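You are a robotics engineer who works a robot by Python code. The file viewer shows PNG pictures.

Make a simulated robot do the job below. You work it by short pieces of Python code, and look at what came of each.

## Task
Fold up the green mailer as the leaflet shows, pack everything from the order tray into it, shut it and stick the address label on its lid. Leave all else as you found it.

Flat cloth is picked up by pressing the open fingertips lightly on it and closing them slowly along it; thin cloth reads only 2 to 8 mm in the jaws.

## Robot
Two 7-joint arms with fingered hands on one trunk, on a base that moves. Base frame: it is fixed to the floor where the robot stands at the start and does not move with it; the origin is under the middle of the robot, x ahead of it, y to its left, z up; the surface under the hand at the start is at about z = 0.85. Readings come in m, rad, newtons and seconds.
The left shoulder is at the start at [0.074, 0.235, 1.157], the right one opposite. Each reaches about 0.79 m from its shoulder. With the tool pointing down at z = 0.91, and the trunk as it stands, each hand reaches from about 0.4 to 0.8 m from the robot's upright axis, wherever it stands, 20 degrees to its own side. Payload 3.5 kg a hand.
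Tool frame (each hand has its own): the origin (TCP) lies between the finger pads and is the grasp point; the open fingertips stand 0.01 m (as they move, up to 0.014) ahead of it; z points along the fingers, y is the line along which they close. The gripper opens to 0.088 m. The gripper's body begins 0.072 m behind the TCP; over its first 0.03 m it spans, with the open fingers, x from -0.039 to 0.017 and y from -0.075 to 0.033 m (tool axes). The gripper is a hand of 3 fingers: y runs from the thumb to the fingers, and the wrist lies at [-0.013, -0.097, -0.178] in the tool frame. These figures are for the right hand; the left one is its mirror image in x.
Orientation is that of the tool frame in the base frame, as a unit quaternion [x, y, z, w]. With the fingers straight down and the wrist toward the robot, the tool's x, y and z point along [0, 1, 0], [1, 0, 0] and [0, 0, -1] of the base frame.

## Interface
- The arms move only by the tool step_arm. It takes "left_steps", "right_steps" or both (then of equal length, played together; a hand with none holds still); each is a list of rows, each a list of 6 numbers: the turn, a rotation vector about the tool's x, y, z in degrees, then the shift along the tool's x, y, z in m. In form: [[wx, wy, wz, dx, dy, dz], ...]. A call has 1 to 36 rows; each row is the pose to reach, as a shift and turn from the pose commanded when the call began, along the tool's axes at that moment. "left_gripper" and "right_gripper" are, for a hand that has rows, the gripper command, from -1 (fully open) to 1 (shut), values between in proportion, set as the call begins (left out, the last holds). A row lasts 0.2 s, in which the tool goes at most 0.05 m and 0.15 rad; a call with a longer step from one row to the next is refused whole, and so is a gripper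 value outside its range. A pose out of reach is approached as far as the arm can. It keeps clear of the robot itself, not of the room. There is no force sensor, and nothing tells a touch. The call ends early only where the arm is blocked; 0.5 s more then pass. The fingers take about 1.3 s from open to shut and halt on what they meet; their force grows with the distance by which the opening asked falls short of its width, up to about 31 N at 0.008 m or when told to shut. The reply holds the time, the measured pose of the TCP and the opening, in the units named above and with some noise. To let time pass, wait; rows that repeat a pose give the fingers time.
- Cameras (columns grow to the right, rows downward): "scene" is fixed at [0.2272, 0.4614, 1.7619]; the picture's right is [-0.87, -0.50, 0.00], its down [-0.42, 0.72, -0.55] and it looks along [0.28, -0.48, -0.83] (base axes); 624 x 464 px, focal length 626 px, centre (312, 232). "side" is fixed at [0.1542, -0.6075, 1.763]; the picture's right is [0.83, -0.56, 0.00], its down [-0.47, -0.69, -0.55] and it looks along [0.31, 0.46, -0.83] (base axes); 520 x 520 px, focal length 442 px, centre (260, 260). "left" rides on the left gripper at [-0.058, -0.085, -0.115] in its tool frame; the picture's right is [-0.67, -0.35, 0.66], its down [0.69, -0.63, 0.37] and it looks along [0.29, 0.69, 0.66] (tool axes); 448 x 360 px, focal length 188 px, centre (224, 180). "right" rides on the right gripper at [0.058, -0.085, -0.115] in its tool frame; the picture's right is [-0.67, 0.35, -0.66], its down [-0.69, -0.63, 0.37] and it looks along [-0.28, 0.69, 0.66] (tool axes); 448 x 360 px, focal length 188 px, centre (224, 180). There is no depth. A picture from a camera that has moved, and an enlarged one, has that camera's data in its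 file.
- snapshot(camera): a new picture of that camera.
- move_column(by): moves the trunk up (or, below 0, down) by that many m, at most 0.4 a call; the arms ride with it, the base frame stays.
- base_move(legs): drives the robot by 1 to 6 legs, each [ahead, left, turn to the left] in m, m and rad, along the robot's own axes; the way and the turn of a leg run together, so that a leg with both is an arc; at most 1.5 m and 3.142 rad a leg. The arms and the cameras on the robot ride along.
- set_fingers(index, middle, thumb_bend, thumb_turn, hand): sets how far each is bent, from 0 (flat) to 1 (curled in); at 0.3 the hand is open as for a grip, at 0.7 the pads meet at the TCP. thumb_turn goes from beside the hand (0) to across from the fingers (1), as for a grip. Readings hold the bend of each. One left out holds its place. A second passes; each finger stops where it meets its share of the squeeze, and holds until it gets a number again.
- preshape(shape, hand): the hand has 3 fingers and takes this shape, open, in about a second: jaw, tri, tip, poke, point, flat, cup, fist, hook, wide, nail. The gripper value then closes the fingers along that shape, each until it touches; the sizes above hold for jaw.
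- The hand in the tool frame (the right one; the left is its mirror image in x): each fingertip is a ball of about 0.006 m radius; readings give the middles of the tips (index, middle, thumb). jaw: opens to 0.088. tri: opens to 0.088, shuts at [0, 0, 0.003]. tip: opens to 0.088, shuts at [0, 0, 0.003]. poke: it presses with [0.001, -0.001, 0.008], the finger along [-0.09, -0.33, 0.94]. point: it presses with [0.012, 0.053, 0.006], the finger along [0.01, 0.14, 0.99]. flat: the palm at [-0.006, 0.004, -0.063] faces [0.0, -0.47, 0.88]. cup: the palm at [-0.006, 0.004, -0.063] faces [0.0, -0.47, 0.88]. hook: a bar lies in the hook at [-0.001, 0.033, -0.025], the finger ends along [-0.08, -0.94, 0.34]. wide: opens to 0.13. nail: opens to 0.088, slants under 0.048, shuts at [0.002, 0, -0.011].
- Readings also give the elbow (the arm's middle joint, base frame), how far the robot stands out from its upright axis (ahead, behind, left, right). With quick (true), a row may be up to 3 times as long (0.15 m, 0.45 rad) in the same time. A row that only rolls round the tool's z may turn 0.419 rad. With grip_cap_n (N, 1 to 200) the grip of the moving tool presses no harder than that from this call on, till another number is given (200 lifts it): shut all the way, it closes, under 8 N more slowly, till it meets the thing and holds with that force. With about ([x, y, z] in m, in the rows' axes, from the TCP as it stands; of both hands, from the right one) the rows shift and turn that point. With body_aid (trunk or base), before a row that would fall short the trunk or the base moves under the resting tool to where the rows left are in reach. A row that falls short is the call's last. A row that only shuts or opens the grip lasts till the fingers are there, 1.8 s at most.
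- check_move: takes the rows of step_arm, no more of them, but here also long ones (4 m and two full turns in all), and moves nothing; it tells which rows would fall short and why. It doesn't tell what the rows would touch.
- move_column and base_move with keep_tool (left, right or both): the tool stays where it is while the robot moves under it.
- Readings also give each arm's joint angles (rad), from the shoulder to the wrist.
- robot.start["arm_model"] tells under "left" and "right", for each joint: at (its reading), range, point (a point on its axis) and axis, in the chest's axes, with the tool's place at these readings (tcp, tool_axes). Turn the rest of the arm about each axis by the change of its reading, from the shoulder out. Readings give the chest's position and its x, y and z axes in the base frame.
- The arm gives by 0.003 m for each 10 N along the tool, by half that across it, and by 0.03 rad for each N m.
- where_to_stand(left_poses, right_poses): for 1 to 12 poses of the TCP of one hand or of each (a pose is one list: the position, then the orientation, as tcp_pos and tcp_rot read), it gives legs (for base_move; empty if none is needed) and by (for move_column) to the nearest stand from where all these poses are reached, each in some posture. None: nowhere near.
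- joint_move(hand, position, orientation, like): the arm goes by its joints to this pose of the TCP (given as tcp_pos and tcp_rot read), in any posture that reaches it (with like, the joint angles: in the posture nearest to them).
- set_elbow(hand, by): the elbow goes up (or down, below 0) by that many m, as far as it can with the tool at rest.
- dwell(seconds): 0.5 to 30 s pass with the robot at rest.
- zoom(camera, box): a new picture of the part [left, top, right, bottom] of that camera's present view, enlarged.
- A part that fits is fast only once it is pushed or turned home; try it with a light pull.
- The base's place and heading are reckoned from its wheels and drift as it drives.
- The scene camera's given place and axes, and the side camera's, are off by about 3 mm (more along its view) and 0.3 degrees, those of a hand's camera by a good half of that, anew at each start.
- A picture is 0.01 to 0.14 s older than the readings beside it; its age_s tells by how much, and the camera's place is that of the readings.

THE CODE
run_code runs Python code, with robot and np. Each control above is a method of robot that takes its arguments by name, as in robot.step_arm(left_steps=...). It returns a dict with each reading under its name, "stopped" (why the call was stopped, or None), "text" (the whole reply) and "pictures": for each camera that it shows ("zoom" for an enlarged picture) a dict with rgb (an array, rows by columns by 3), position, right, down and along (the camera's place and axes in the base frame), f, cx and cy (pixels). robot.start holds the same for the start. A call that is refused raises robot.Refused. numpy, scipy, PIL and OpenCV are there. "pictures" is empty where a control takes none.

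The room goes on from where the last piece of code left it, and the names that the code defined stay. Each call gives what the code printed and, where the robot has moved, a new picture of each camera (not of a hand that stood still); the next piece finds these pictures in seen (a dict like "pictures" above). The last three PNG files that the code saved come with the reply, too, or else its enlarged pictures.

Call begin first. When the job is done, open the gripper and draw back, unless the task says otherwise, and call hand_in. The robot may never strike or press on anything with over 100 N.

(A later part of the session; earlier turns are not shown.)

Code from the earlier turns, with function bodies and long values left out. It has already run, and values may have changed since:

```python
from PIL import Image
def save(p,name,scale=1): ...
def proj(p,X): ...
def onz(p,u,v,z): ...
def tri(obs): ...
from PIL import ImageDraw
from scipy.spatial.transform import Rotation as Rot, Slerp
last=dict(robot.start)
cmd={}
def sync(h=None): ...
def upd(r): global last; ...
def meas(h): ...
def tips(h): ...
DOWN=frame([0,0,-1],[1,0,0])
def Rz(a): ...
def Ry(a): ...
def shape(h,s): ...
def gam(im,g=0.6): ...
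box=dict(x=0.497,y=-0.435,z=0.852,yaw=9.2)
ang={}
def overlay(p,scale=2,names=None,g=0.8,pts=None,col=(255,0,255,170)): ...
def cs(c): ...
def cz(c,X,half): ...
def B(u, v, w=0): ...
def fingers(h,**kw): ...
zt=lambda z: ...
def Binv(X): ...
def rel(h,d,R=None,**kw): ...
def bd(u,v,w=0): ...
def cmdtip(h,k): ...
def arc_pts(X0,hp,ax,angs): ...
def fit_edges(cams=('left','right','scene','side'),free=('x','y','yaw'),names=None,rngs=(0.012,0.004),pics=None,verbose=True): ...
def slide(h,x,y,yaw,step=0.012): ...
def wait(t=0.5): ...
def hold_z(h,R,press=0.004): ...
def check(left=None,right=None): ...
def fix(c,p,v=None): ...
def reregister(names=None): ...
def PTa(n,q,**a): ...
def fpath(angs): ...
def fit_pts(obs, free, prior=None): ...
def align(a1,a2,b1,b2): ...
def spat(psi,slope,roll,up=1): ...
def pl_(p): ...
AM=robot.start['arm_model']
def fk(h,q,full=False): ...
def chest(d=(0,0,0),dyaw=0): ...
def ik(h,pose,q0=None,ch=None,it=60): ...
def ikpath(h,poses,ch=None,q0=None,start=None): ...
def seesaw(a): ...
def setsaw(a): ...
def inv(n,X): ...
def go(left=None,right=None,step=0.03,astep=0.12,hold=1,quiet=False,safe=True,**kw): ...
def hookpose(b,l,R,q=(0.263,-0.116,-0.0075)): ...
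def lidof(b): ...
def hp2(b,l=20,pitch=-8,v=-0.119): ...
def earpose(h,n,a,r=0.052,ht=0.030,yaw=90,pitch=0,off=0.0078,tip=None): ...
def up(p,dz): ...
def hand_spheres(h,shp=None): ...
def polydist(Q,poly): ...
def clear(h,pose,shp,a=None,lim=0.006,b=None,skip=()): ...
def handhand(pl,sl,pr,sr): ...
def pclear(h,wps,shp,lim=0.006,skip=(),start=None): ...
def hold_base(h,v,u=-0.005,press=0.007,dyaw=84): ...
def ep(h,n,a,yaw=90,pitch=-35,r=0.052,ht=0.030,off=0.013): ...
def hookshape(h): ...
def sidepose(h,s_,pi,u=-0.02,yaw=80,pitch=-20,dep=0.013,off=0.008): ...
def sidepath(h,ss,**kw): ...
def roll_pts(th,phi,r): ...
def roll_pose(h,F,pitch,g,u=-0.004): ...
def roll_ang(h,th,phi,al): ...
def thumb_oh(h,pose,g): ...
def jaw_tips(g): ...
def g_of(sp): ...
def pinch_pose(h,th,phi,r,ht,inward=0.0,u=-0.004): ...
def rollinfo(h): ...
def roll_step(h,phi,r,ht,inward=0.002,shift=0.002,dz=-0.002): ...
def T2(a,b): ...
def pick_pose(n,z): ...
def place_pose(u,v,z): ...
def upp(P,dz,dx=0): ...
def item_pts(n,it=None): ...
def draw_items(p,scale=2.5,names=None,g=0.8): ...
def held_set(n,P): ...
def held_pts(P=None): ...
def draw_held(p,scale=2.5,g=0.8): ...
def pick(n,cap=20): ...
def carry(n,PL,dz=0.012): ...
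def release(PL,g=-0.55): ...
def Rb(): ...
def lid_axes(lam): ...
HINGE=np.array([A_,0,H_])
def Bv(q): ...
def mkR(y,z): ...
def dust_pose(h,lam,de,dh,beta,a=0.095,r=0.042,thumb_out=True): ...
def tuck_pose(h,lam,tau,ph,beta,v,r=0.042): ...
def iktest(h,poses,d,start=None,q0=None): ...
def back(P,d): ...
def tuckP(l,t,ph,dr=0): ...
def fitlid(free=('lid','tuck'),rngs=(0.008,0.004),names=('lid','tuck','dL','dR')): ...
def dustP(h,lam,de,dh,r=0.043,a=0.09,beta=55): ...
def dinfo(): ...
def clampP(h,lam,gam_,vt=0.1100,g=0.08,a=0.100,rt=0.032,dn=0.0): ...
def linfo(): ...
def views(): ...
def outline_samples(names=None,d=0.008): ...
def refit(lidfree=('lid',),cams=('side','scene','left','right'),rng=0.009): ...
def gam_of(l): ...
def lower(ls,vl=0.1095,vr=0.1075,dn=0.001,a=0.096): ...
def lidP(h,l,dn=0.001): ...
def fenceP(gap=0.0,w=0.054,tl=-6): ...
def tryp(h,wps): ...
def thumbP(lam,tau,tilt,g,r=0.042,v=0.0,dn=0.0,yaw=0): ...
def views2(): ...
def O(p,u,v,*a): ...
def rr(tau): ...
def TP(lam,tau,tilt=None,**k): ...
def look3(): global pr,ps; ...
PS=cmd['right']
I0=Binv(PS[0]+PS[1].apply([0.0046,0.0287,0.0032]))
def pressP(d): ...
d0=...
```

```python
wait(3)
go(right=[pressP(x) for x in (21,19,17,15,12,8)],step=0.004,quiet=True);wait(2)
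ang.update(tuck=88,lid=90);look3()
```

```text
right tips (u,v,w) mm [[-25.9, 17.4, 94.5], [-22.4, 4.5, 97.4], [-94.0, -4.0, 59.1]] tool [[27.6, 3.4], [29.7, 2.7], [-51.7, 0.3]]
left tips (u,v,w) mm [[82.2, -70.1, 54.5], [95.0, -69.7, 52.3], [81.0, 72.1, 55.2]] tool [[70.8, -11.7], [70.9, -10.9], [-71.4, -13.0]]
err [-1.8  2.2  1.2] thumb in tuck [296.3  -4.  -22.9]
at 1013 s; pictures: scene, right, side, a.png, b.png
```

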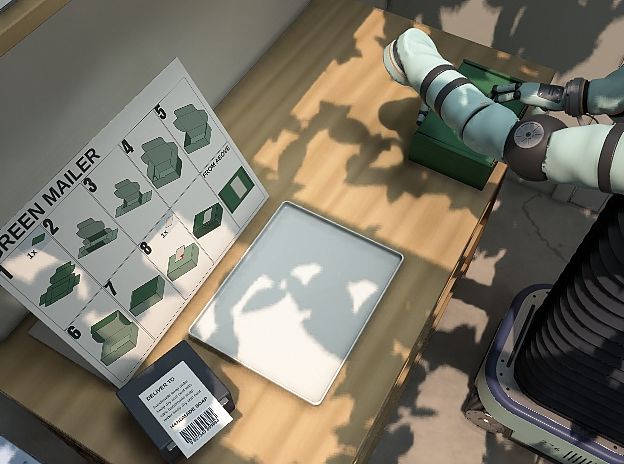

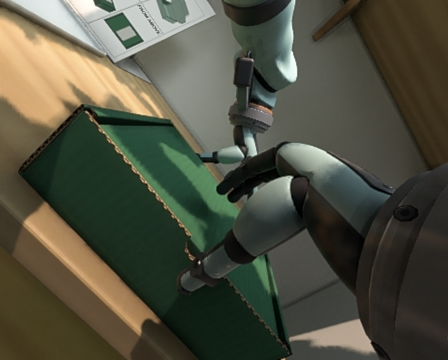

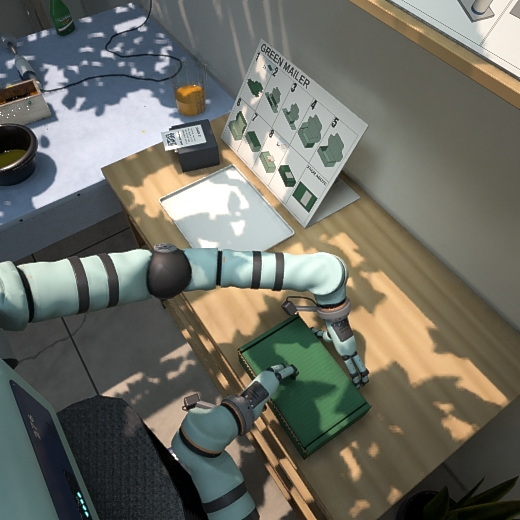

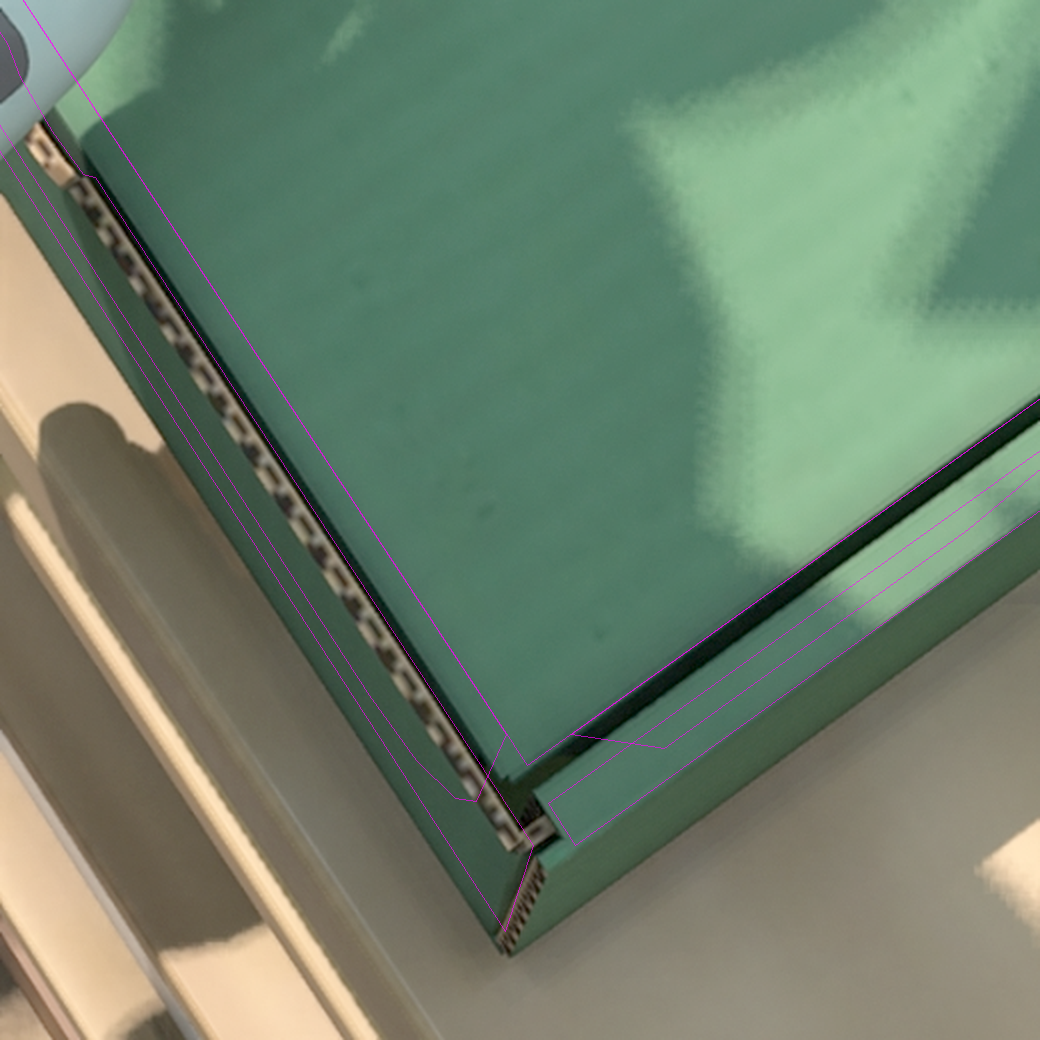

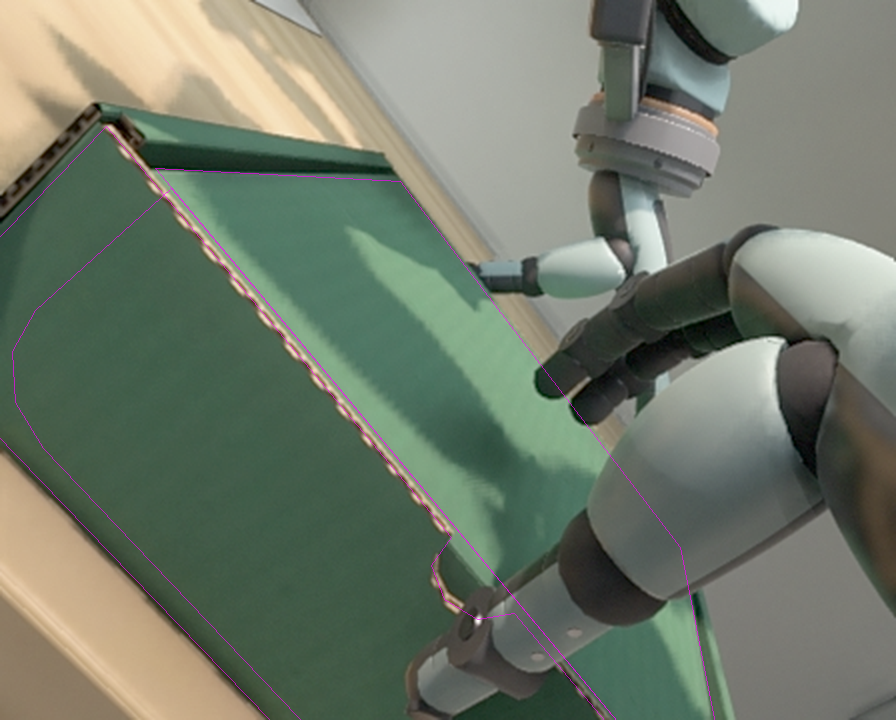

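```python
ang.update(lid=91.3,tuck=87)
P=fenceP(0.006);Rf=P[1]
wps=[P,(P[0]+[-0.005,0,0.05],Rf),(B(0.02,0.10,0.17),Rb()*Rz(-80)*DOWN),(B(0.0,0.30,0.20),Rz(-45)*Ry(-10)*DOWN)]
pclear('left',wps,'wide',lim=0.004)
print(tryp('left',wps))
go(left=wps[:2],step=0.015);go(left=wps[2:]);shape('left','jaw')
# right thumb to the front wall, fingers high above the lid
R=mkR([np.cos(np.radians(42)),0,np.sin(np.radians(42))],[np.sin(np.radians(42)),0,-np.cos(np.radians(42))])*Rot.from_euler('z',-10,degrees=True)
th=np.array(last['right_fingertips'])[2]
def TQ(u,w): return (B(u,0,w)-R.apply(th),R)
for q in (TQ(-0.094,0.055),TQ(-0.090,0.042),TQ(-0.083,0.042)): print(clear('right',q,0.075,lim=0.012))
print(tryp('right',[TQ(-0.094,0.055),TQ(-0.090,0.042),TQ(-0.05,0.042)]))
```

```text
left near:
  wp0 t=0.12 thumb-back:2 thumbtip-back:1 index-back:1 indextip-back:2 thumb-lid:2 index-lid:2
  wp0 t=0.25 thumb-back:2 thumbtip-back:2 index-back:2 indextip-back:2 thumb-lid:3 index-lid:2
  wp0 t=0.38 thumb-back:3 thumbtip-back:2 index-back:2 indextip-back:3 thumb-lid:4 index-lid:3
  wp0 t=0.50 thumb-back:4 thumbtip-back:3 index-back:3 indextip-back:4 index-lid:3
  wp0 t=0.62 thumbtip-back:4 index-back:4 index-lid:4
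13 rows: every row is in reach
left 
left at [ 0.4622 -0.4129  0.9428] err mm [-1.  -0.7 -0.5] ang 0.2 w 0.1298
left at [ 0.3845 -0.1121  1.0525] err mm [-1.3 -1.5  1. ] ang 0.2 w 0.1298
left jaw [0.29, 0.29, 0.31, 1.0] [[-0.005, 0.0512, 0.0025], [0.009, 0.0513, 0.0031], [-0.0032, -0.0514, 0.0012]] 0.0844
thumb-front:9 thumbtip-front:4 thumbtip-lid:10 thumbtip-tuck:9
thumb-front:4 thumbtip-front:0 thumb-tuck:9 thumbtip-tuck:5
thumb-front:-3 thumbtip-front:-7 thumb-lid:7 thumbtip-lid:11 thumb-tuck:2 thumbtip-tuck:-2
4 rows: every row is in reach
right
at 1020 s; pictures: scene, left, side
```

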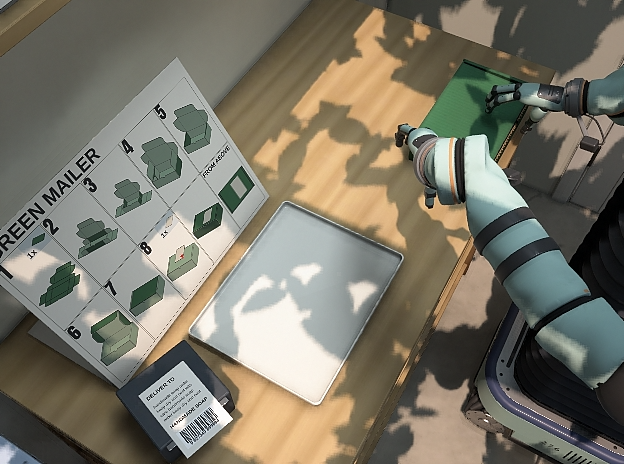

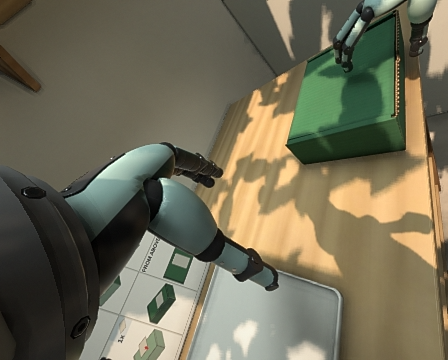

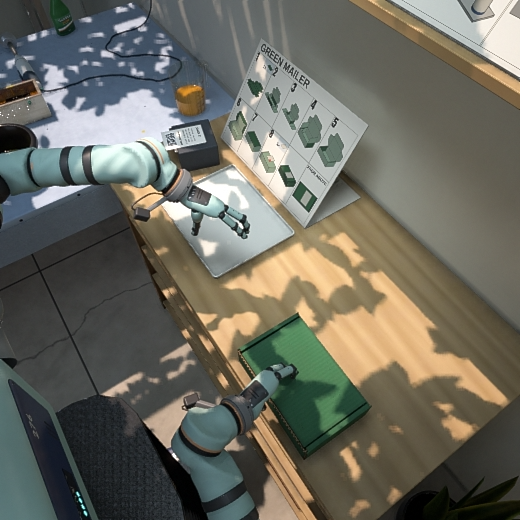

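```python
go(right=[TQ(-0.094,0.055),TQ(-0.091,0.042)],step=0.012)
go(right=TQ(-0.047,0.042),step=0.005)
box['x']+=0.035
go(right=[TQ(-0.097,0.045),TQ(-0.10,0.10)],step=0.015)
PR=(np.array([0.36,-0.66,1.05]),Rz(40)*Ry(-25)*DOWN)
print(tryp('right',[(B(-0.05,-0.08,0.17),Rz(20)*Ry(-25)*DOWN),PR]))
go(right=[(B(-0.05,-0.08,0.17),Rz(20)*Ry(-25)*DOWN),PR],right_gripper=-1);wait(0.5)
pics=refit(lidfree=());views()
```

```text
right at [ 0.324  -0.3955  0.9284] err mm [-2.5  2.5  0.9] ang 0.3 w 0.0649
right at [ 0.3704 -0.3976  0.9278] err mm [-0.1  1.2  0.3] ang 0.2 w 0.0566
right at [ 0.3511 -0.3965  0.9865] err mm [-1.4  1.3  1. ] ang 0.3 w 0.0653
9 rows: every row is in reach
right 
right at [ 0.36   -0.6567  1.0495] err mm [ 0.   3.3 -0.5] ang 0.4 w 0.0816
{'x': 0.4226, 'y': -0.4116, 'z': 0.8515, 'yaw': -2.1041, 'pitch': 0.0} {'front': 88.1, 'back': 90.3, 'lid': 91.3, 'feR': 90, 'beR': 90, 'feL': 90, 'beL': 90, 'sL': 90, 'pL': 90, 'iL': 90, 'sR': 90, 'pR': 90, 'iR': 90, 'tuck': 87, 'dL': 88, 'dR': 88} med 0.62 [42, 35, 44, 57]
at 1039 s; pictures: scene, right, side, a.png, b.png, c.png
```

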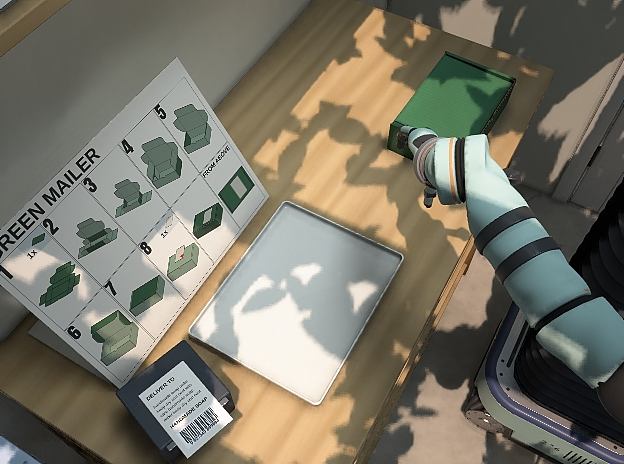

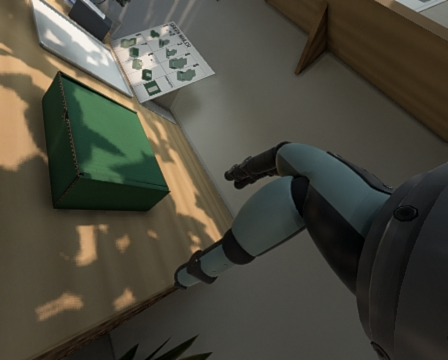

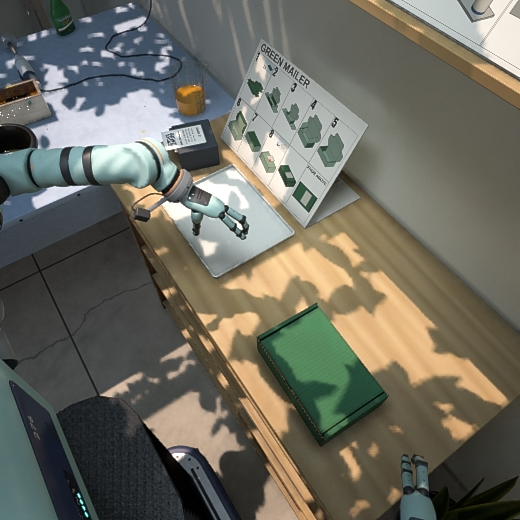

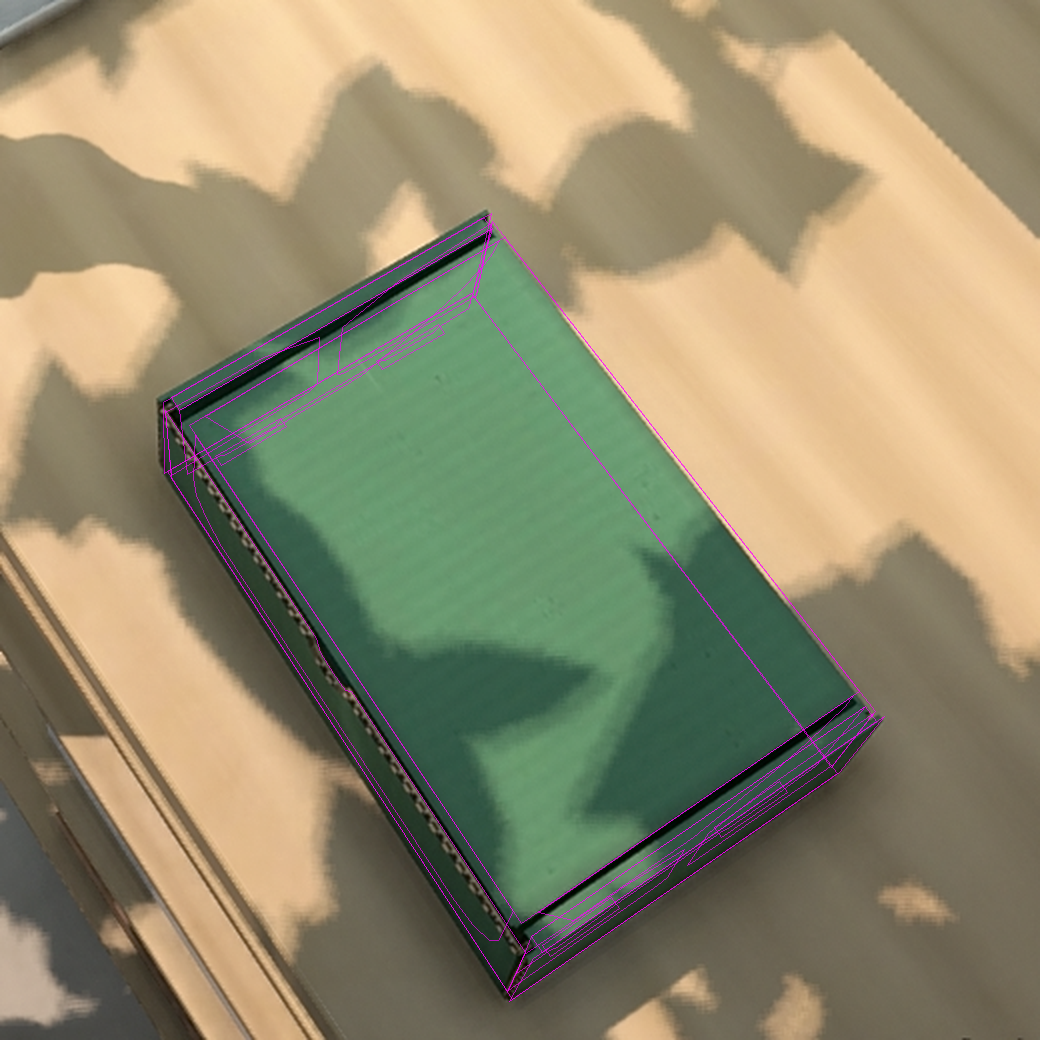

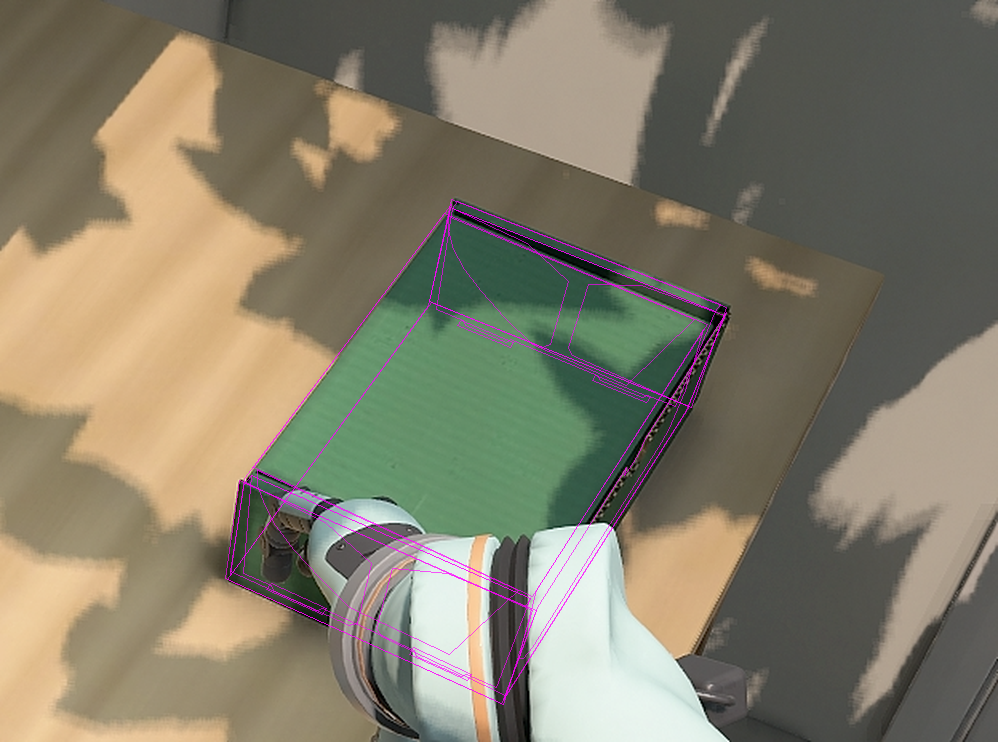

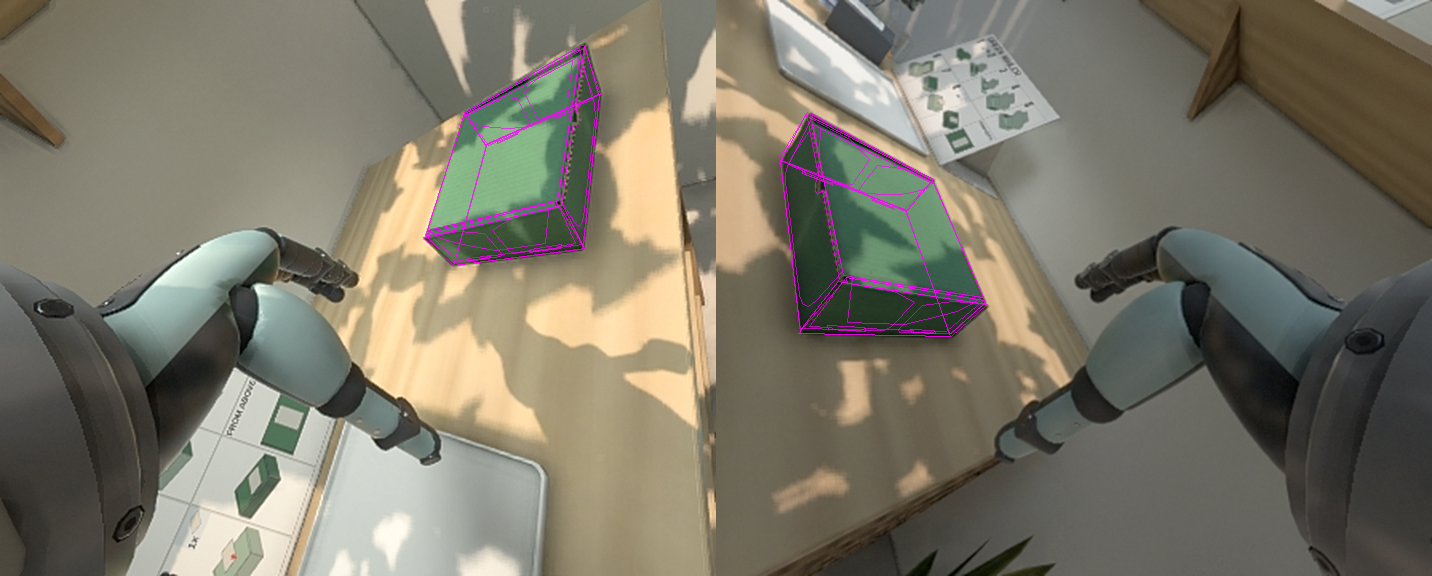

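```python
pA=cz('scene',np.array([0.53,0.29,0.92]),70);pB=cz('side',np.array([0.53,0.29,0.91]),40)
save(gam(pA,0.7),'a.png',1.8);save(gam(pB,0.7),'b.png',2)
r=robot.zoom(camera='scene',box=[140,150,290,300]);save(gam(r['pictures']['zoom'],0.8),'c.png',1.8)
print(pA['rgb'].shape,pB['rgb'].shape)
```

```text
(464, 624, 3) (520, 520, 3)
at 1044 s; pictures: a.png, b.png, c.png
```

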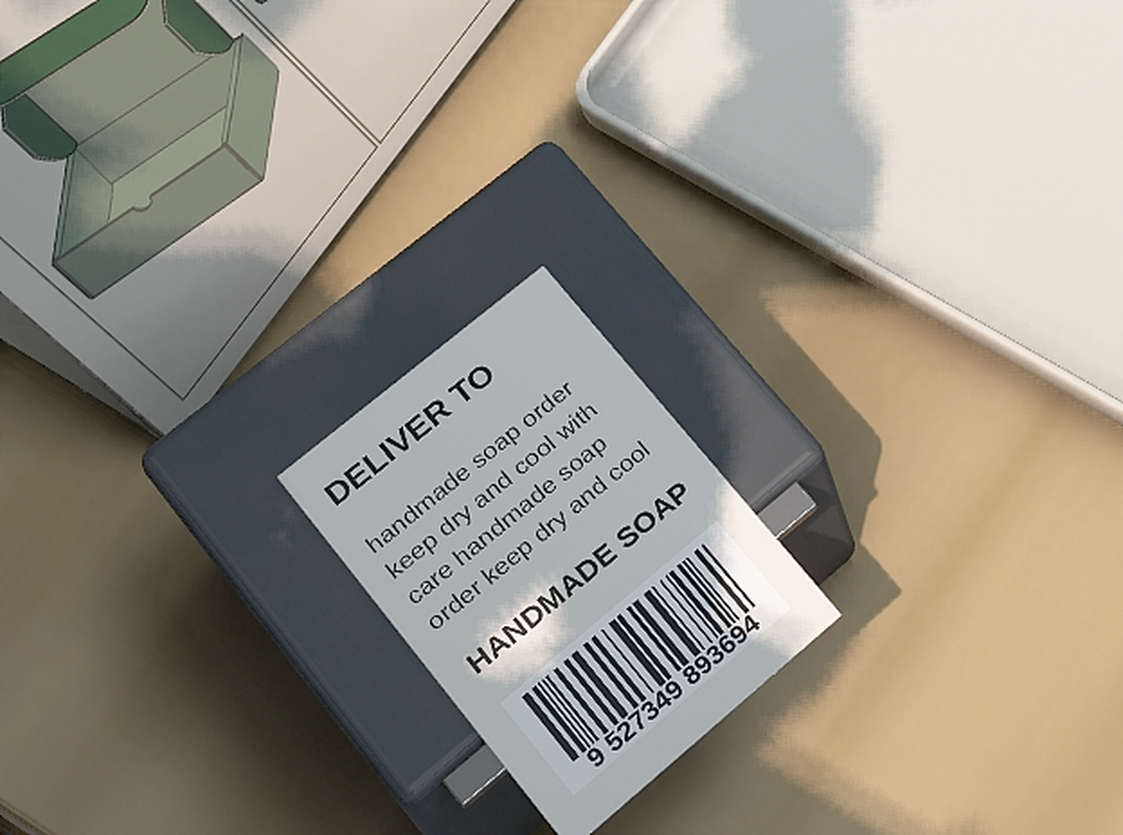

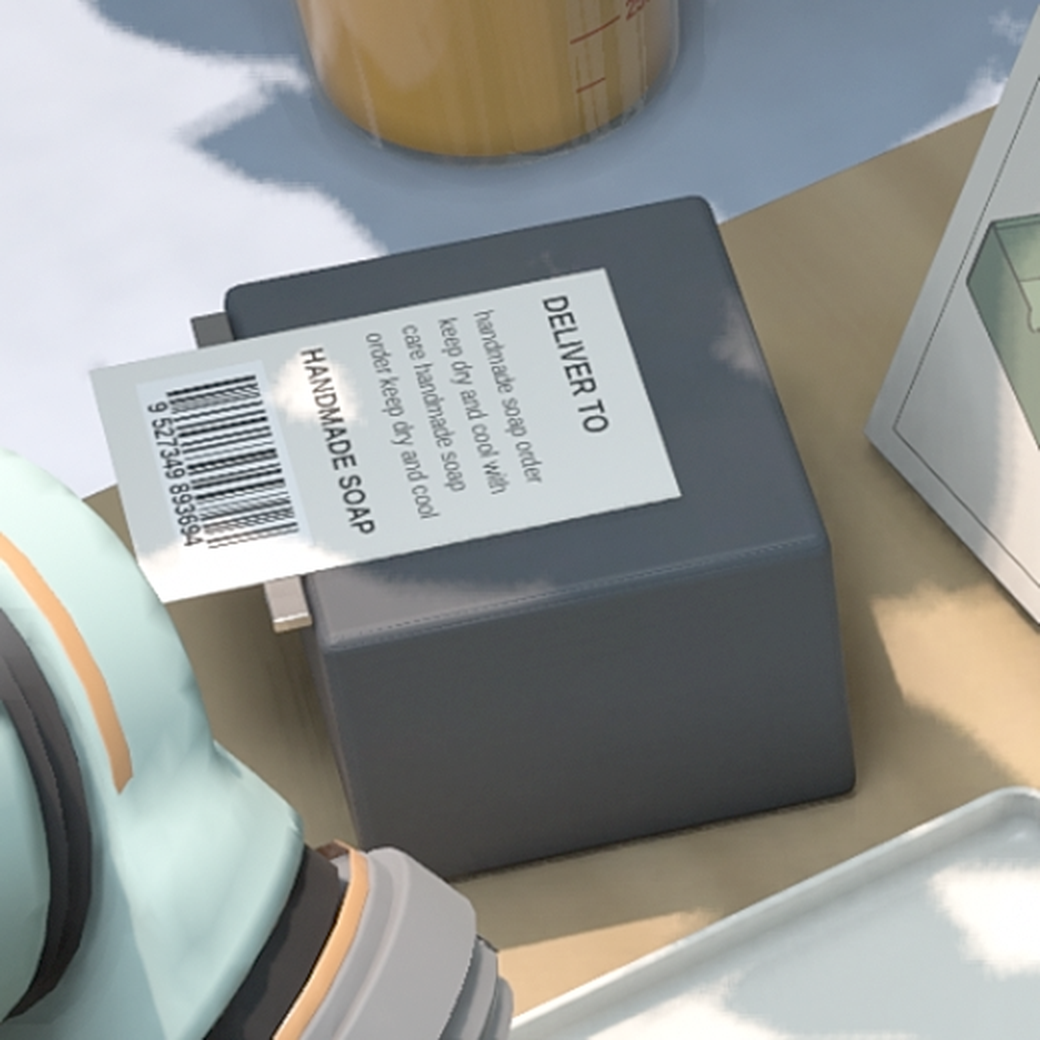

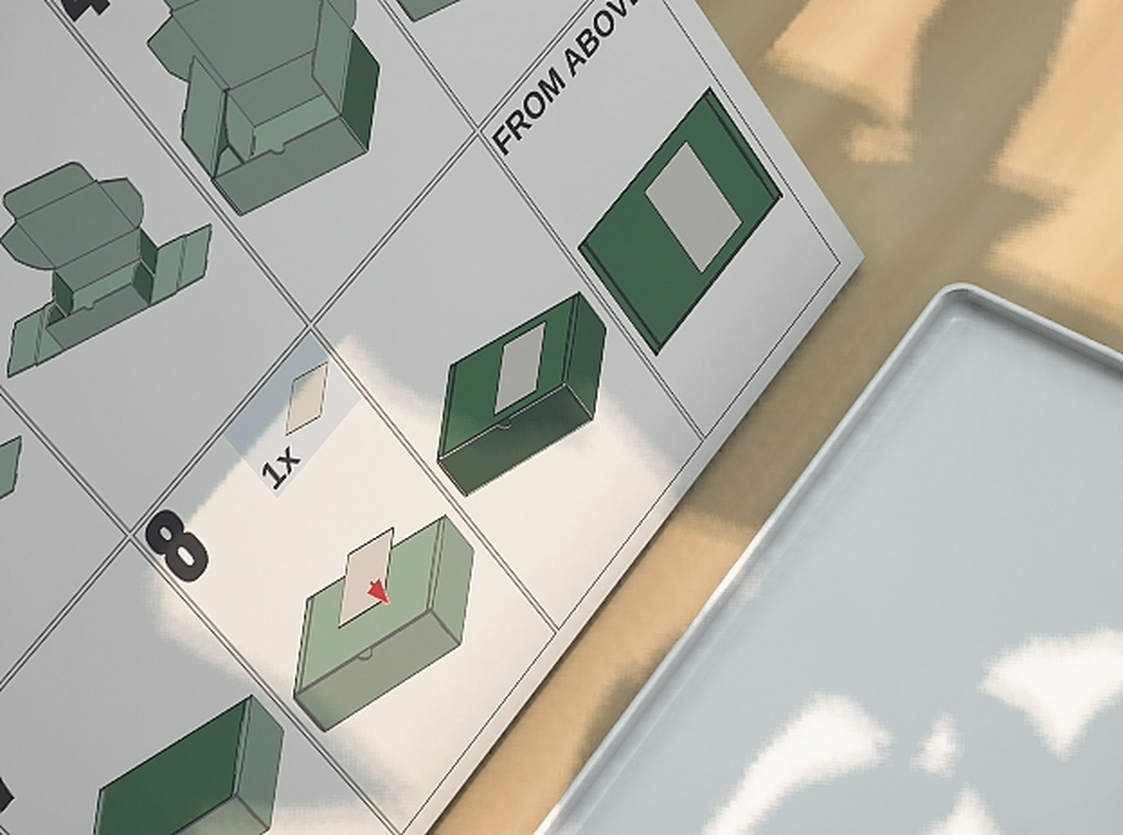

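```python
cor={'TL':((276,476),(605,268)),'TR':((543,266),(681,495)),'BR':((841,614),(164,602)),'barR_out':((817,503),(274,626)),'barL_out':((462,803),(191,317)),'dispTR':((552,143),(826,541)),'dispTL':((143,462),(706,198)),'dispBR':((822,445),(328,645))}
LP={}
for k,(a,b) in cor.items():
    X,res=tri([(pA,a[0]/1.8,a[1]/1.8),(pB,b[0]/2,b[1]/2)]);LP[k]=X;print(k,np.round(X,4),res)
zl=np.mean([LP[k][2] for k in ('TL','TR','BR')])
LP['BL']=onz(pB,89/2,370/2,zl);print('BL',LP['BL'])
print('w',np.linalg.norm(LP['TL']-LP['TR']),'l',np.linalg.norm(LP['TR']-LP['BR']),np.linalg.norm(LP['TL']-LP['BL']))
d=LP['TR']-LP['BR'];print('yaw',np.degrees(np.arctan2(d[1],d[0])))
print('overhang beyond bar',(LP['barR_out']-LP['BR'])@d/np.linalg.norm(d),(LP['barL_out']-LP['BR'])@d/np.linalg.norm(d),'beyond body',(LP['dispBR']-LP['BR'])@d/np.linalg.norm(d))
print(last['robot x, y, heading'],[ (k,last[k]) for k in last if 'stands' in k or 'out' in k])
```

```text
TL [0.5773 0.3356 0.9256] [array([0.6, 0.5]), array([ 0.6, -0.5])]
TR [0.5545 0.2634 0.9257] [array([0.4, 0.3]), array([ 0.4, -0.3])]
BR [0.448  0.2966 0.9246] [array([-2.2, -1.8]), array([-2.3,  1.5])]
barR_out [0.4655 0.2782 0.9241] [array([1. , 0.7]), array([ 1. , -0.7])]
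barL_out [0.4954 0.3731 0.9247] [array([0.7, 0.6]), array([ 0.7, -0.5])]
dispTR [0.5731 0.2361 0.9235] [array([-0.7, -0.5]), array([-0.7,  0.6])]
dispTL [0.6087 0.3477 0.9214] [array([-0.6, -0.5]), array([-0.6,  0.5])]
dispBR [0.472  0.2663 0.9246] [array([1.1, 0.8]), array([ 1.1, -0.8])]
BL [0.4687 0.3694 0.9253]
w 0.07572837430313906 l 0.11158707015476574 0.11375638905023712
yaw -17.2962011142157
overhang beyond bar 0.022230570378229845 0.022532804558887804 beyond body 0.03196109292036011
[-0.0788, -0.3964, 0.004] [('stands out', [0.519, 0.24, 0.593, 0.603]), ("right joints allow a turn about the tool's z of", [0.0, 0.0]), ("left joints allow a turn about the tool's z of", [1.571, -1.745]), ('right hand out of reach, approached as far as the arm can', 'row 9 (row 9: the arm is stretched; short by 0.014 m and 0.0 rad)'), ('left hand out of reach, approached as far as the arm can', 'row 1')]
at 1044 s; pictures: none, as the robot has not moved
```

```python
def UPS(yaw,pitch=0,roll=0):
    # fingers point forward (yawed, pitched down), thumb on top
    R0=Rot.from_matrix(np.c_[[0,-1,0],[0,0,-1],[1,0,0]])
    return Rz(yaw)*Rot.from_euler('y',pitch,degrees=True)*Rot.from_euler('x',roll,degrees=True)*R0
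print(np.round(UPS(0,15).as_matrix(),2))
LY=-17.3;dL_=np.array([np.cos(np.radians(LY)),np.sin(np.radians(LY)),0]);E0=(LP['BL']+LP['BR'])/2;E0[2]=0.9253
pick=(E0+0.008*dL_,UPS(LY));pre=(E0-0.05*dL_,UPS(LY))
place=(B(-0.047,0,0.095),UPS(box['yaw'],14))
rng=np.random.default_rng(0);lo,hi=np.array(AM['left']['range']).T
print(np.round(last['left_joint angles'],2),np.round(lo,2),np.round(hi,2))
for name,P,d in (('pick',pick,(0,0.38,0)),('pre',pre,(0,0.38,0)),('place',place,(0,0,0))):
    sols=[]
    for k in range(40):
        q,e,pts=ik('left',P,rng.uniform(lo,hi)*0.8,chest(d),100)
        if e<5e-4: sols.append((min((q-lo).min(),(hi-q).min()),q,pts))
    sols.sort(key=lambda s:-s[0]);print(name,len(sols))
    for m,q,pts in sols[:8]: print('  m %.2f'%m,np.round(q,2),'elbow',np.round(pts[3],2),'wrist',np.round(pts[5],2))
ps=cs('side')
for n,uv,z in (('bowl',(36,150),0.93),('crate',(48,105),0.92),('glass',(188,112),0.85),('bluecorner',(0,262),0.85),('blue2',(125,205),0.85),('tablecorner',(102,168),0.85)): print(n,np.round(onz(ps,*uv,z),3))
```

```text
[[ 0.   -0.26  0.97]
 [-1.    0.    0.  ]
 [ 0.   -0.97 -0.26]]
[ 0.5   1.36 -0.4   1.96  1.86 -0.99  0.03] [-1.15 -0.4  -2.57  0.03 -2.86 -2.86 -3.  ] [2.97 2.57 2.57 2.51 2.86 2.86 3.  ]
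pick 31
  m 0.79 [ 0.74  1.31 -1.26  1.73  0.21 -0.34 -1.68] elbow [0.09 0.49 1.18] wrist [0.29 0.37 1.02]
  m 0.79 [ 0.87  1.32 -1.44  1.73 -0.   -0.34 -1.41] elbow [0.1  0.49 1.2 ] wrist [0.29 0.37 1.02]
  m 0.79 [ 0.92  1.33 -1.52  1.73 -0.09 -0.34 -1.29] elbow [0.1  0.49 1.2 ] wrist [0.29 0.37 1.02]
  m 0.79 [ 0.93  1.33 -1.53  1.73 -0.11 -0.34 -1.27] elbow [0.1  0.49 1.21] wrist [0.29 0.37 1.02]
  m 0.61 [ 0.42  1.17 -0.77  1.71  0.73 -0.45 -2.39] elbow [0.05 0.49 1.12] wrist [0.29 0.37 1.02]
  m 0.35 [ 0.22  0.93 -0.37  1.7  -2.51  0.69 -0.02] elbow [0.02 0.46 1.06] wrist [0.29 0.37 1.02]
  m 0.34 [ 0.19  0.84 -0.26  1.7  -2.53  0.78 -0.17] elbow [0.01 0.44 1.04] wrist [0.29 0.37 1.02]
  m 0.34 [ 0.19  0.84 -0.26  1.7  -2.53  0.78 -0.17] elbow [0.01 0.44 1.04] wrist [0.29 0.37 1.02]
pre 39
  m 0.63 [ 0.41  1.39 -0.97  1.88  0.19 -0.35 -1.77] elbow [0.03 0.51 1.18] wrist [0.24 0.39 1.02]
  m 0.63 [ 0.53  1.43 -1.13  1.89  0.01 -0.35 -1.54] elbow [0.04 0.51 1.19] wrist [0.24 0.39 1.02]
  m 0.63 [ 0.55  1.43 -1.16  1.89 -0.02 -0.35 -1.5 ] elbow [0.04 0.51 1.19] wrist [0.24 0.39 1.02]
  m 0.62 [ 0.63  1.45 -1.26  1.89 -0.12 -0.36 -1.36] elbow [0.05 0.51 1.2 ] wrist [0.24 0.39 1.02]
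  m 0.62 [ 0.65  1.45 -1.29  1.89 -0.15 -0.36 -1.32] elbow [0.05 0.51 1.2 ] wrist [0.24 0.39 1.02]
  m 0.62 [ 1.07  1.45 -1.83  1.89 -0.51 -0.47 -0.77] elbow [0.09 0.5  1.24] wrist [0.24 0.39 1.02]
  m 0.61 [ 1.17  1.44 -1.96  1.89 -0.56 -0.5  -0.66] elbow [0.1  0.49 1.25] wrist [0.24 0.39 1.02]
  m 0.56 [ 1.2   1.43 -2.    1.89  2.3   0.52  2.26] elbow [0.1  0.49 1.25] wrist [0.24 0.39 1.02]
place 23
  m 0.69 [ 0.93  0.3  -1.2   1.83  0.92 -2.03 -1.02] elbow [ 0.2  -0.13  1.06] wrist [ 0.23 -0.42  1.08]
  m 0.69 [ 0.93  0.3  -1.2   1.83  0.92 -2.03 -1.03] elbow [ 0.2  -0.13  1.06] wrist [ 0.23 -0.42  1.08]
  m 0.68 [ 1.57  0.35 -1.81  1.83  1.16 -1.58 -0.61] elbow [ 0.27 -0.17  1.23] wrist [ 0.23 -0.42  1.08]
  m 0.68 [ 1.09  0.35 -1.35  1.83  1.01 -1.95 -0.89] elbow [ 0.23 -0.13  1.1 ] wrist [ 0.23 -0.42  1.08]
  m 0.68 [ 1.53  0.36 -1.77  1.83  1.15 -1.61 -0.63] elbow [ 0.26 -0.17  1.22] wrist [ 0.23 -0.42  1.08]
  m 0.68 [ 1.15  0.36 -1.4   1.83  1.04 -1.91 -0.85] elbow [ 0.23 -0.13  1.11] wrist [ 0.23 -0.42  1.08]
  m 0.60 [ 0.75  0.2  -1.02  1.82  0.77 -2.08 -1.22] elbow [ 0.16 -0.15  1.01] wrist [ 0.23 -0.42  1.08]
  m 0.38 [ 0.48 -0.02 -0.78  1.81  0.44 -2.03 -1.62] elbow [ 0.09 -0.19  0.97] wrist [ 0.23 -0.42  1.08]
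bowl [0.156 0.49  0.93 ]
crate [0.248 0.674 0.92 ]
glass [0.612 0.496 0.85 ]
bluecorner [-0.047  0.254  0.85 ]
blue2 [0.285 0.251 0.85 ]
tablecorner [0.289 0.416 0.85 ]
at 1046 s; pictures: none, as the robot has not moved
```

```python
def fkw(h,q):
    C,CM=chest();p,m,pts,axs=fk(h,q,True);return (C+CM@p,Rot.from_matrix(CM@m))
DB=np.array([0,0.38,0])
Pt=(pre[0]-DB+[-0.01,-0.03,0.12],UPS(LY-5))
q0=np.array(last['left_joint angles']);q1,e,pts=ik('left',Pt,[0.6,1.4,-1.1,1.9,0.2,-0.45,-1.6]);print(e,np.round(q1,2))
wps=[]
for t in np.linspace(0.1,1,10):
    w=fkw('left',q0+(q1-q0)*t);wps.append((cmd['left'][0]+(Pt[0]-cmd['left'][0])*t,w[1]));print(np.round(w[0],3),np.round(w[1].apply([0,1,0]),2),np.round(w[1].apply([0,0,1]),2))
wps[-1]=Pt
print(tryp('left',wps));pclear('left',wps,'open',lim=0.03)
```

```text
0.0001293407543763987 [ 0.87  1.71 -1.27  2.17  0.52 -0.36 -1.85]
[ 0.39  -0.096  1.042] [ 0.57 -0.81  0.12] [ 0.27  0.05 -0.96]
[ 0.4   -0.082  1.035] [ 0.44 -0.9   0.02] [ 0.42  0.19 -0.89]
[ 0.409 -0.069  1.032] [ 0.3  -0.95 -0.13] [ 0.57  0.28 -0.77]
[ 0.416 -0.059  1.032] [ 0.17 -0.94 -0.3 ] [ 0.71  0.33 -0.63]
[ 0.422 -0.052  1.035] [ 0.06 -0.88 -0.48] [ 0.82  0.31 -0.47]
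[ 0.424 -0.048  1.039] [-0.02 -0.76 -0.65] [ 0.92  0.24 -0.32]
[ 0.424 -0.048  1.042] [-0.08 -0.6  -0.8 ] [ 0.97  0.13 -0.19]
[ 0.42  -0.05   1.045] [-0.09 -0.41 -0.91] [ 1.   -0.03 -0.08]
[ 0.412 -0.055  1.047] [-0.06 -0.2  -0.98] [ 0.98 -0.2  -0.02]
[ 0.401 -0.062  1.045] [ 0. -0. -1.] [ 0.93 -0.38  0.  ]
30 rows: every row is in reach
left 
left path clear
at 1048 s; pictures: scene, side
```

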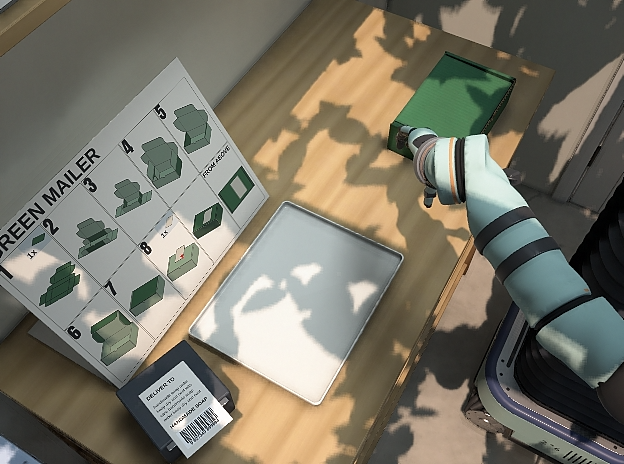

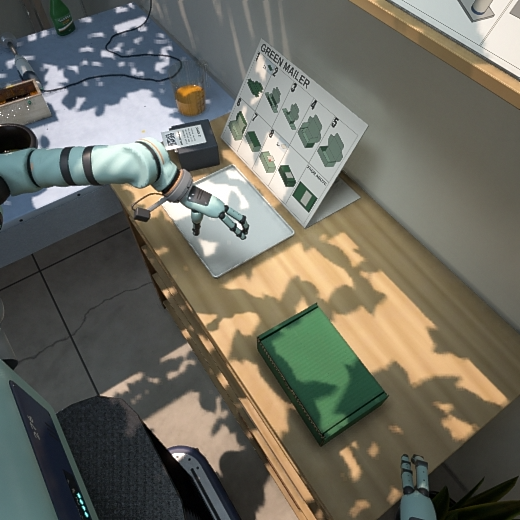

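```python
go(left=wps,left_gripper=0.35)
print(np.round(last['left_joint angles'],2),last['left_elbow'],last['left_fingertips'])
r=upd(robot.base_move(legs=[[0,0.38,0]]));print(r.get('stopped'),r['text'].split('time:')[0]);wait(1);sync()
print(last['robot x, y, heading'],np.round(cmd['left'][0],3),np.round(cmd['right'][0],3))
LC=np.array([LP[k] for k in ('TL','TR','BR','BL')]);LC[:,2]=0.9253
def ovl(p,pts,scale=2,g=0.8,extra=()):
    im=Image.fromarray(gam(p,g));im=im.resize((int(im.width*scale),int(im.height*scale)),Image.LANCZOS);d=ImageDraw.Draw(im,'RGBA')
    uv=proj(p,pts)*scale;d.line([tuple(q) for q in uv]+[tuple(uv[0])],fill=(255,0,255,190),width=1)
    for X in extra:
        u,v=proj(p,X)*scale;d.ellipse([u-3,v-3,u+3,v+3],outline=(255,0,0,255))
    return np.array(im)
save(ovl(cs('left'),LC,2.5),'a.png');save(overlay(cs('right'),2),'b.png')
```

```text
left at [ 0.3991 -0.0651  1.0449] err mm [-1.5 -3.  -0.4] ang 0.2 w 0.0295
[ 0.41  1.64 -0.75  2.17  0.77 -0.44 -2.13] [0.0105, 0.1408, 1.2525] [[-0.0055, 0.0201, 0.0023], [0.0087, 0.0196, 0.0045], [0.0008, -0.0213, 0.0022]]
None 
[-0.0782, -0.0152, -0.006] [0.403 0.316 1.046] [ 0.362 -0.278  1.05 ]
at 1063 s; pictures: scene, right, left, side, a.png, b.png
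```

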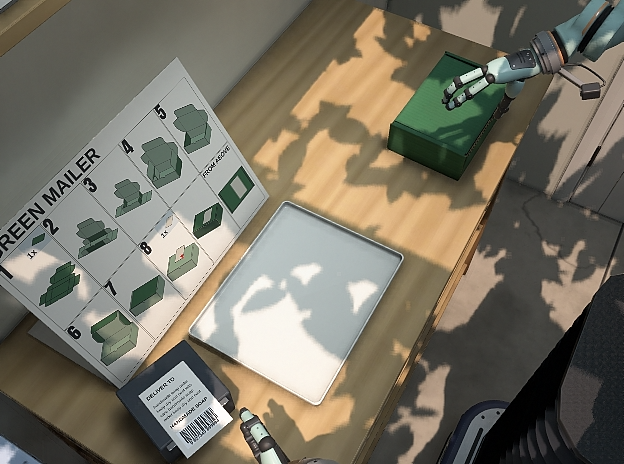

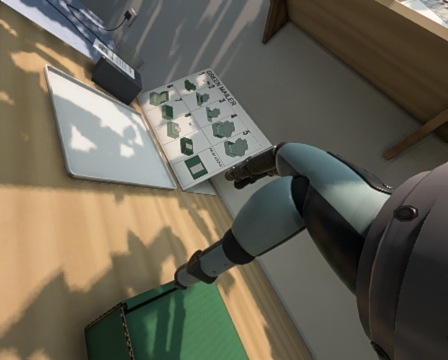

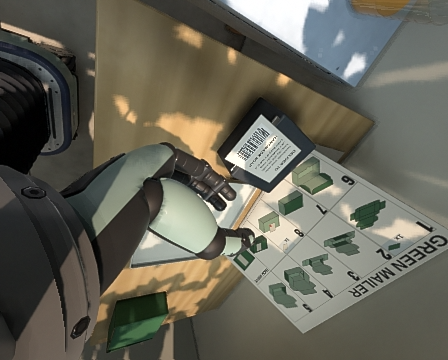

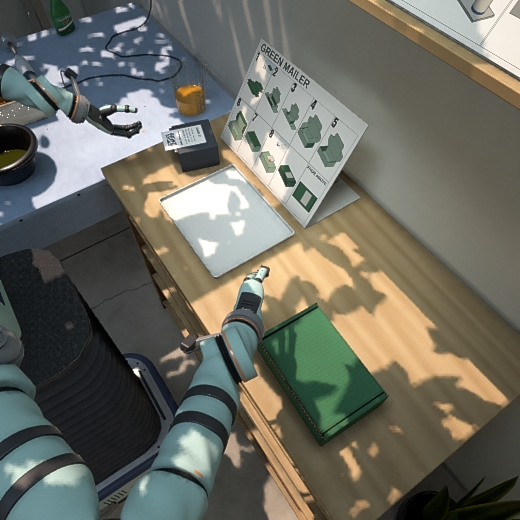

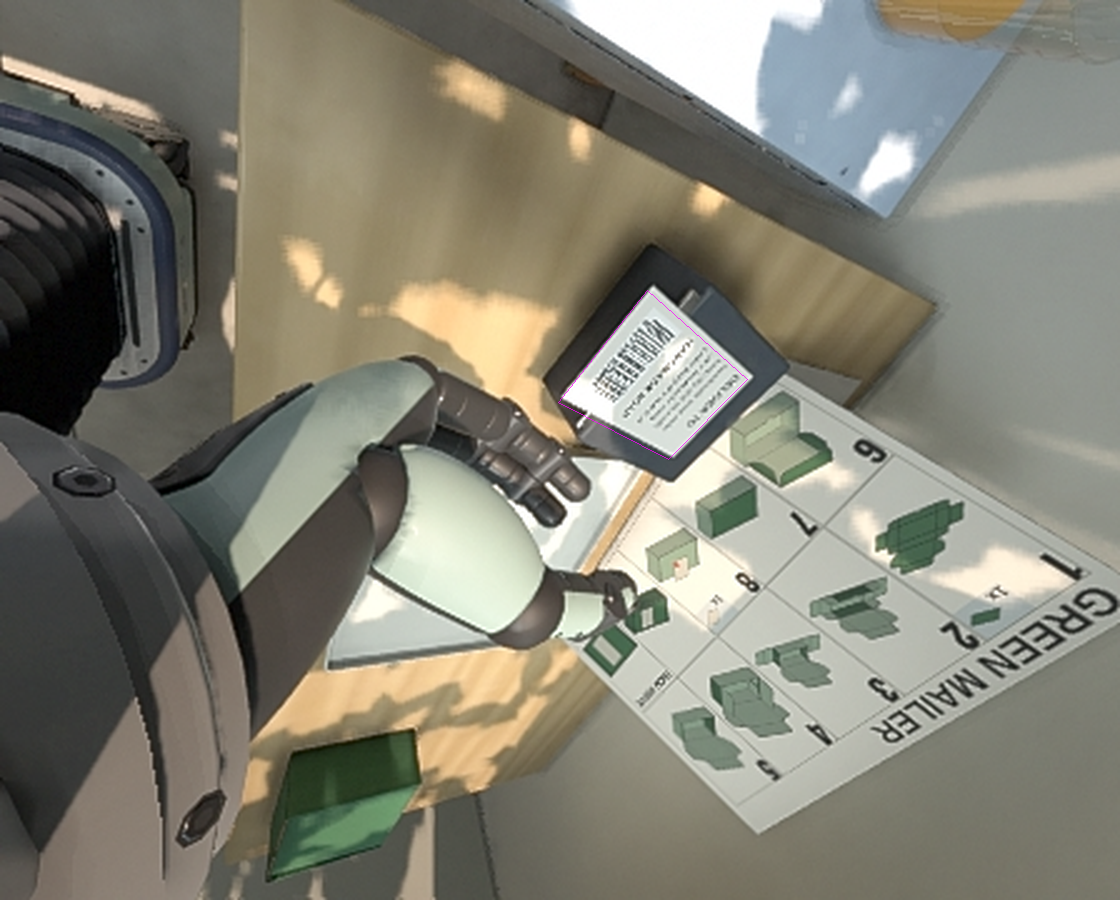

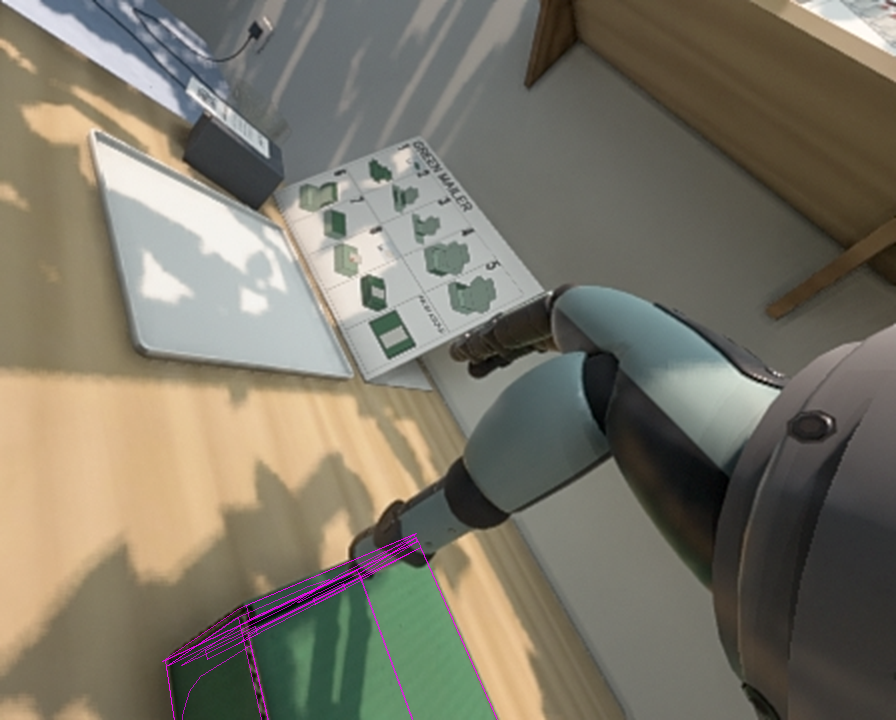

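```python
pre=(E0-0.035*dL_,UPS(LY))
wps=[(E0-0.05*dL_+[0,0,0.05],UPS(LY)),pre]
print(tryp('left',wps+[pick]))
go(left=wps,step=0.02);wait(0.5)
print(np.round(last['left_joint angles'],2),last['left_elbow'],np.round(tips('left'),4))
pl=cz('left',E0+0.03*dL_,75);pB=cz('side',E0+0.02*dL_,34);pA=cz('scene',E0+0.03*dL_,60)
save(ovl(pl,LC,2.4,extra=tips('left')),'a.png');save(ovl(pB,LC,2,extra=tips('left')),'b.png');save(ovl(pA,LC,1.8,extra=tips('left')),'c.png')
```

```text
6 rows: every row is in reach
left 
left at [0.4237 0.3453 0.9245] err mm [-1.2  1.9 -0.8] ang 0.2 w 0.0295
[ 0.3   1.31 -0.79  1.85  0.48 -0.38 -2.12] [0.0258, 0.5053, 1.1546] [[0.4275 0.3499 0.9045]
 [0.4254 0.3357 0.905 ]
 [0.4256 0.3439 0.9459]]
at 1072 s; pictures: scene, left, side, a.png, b.png, c.png
```

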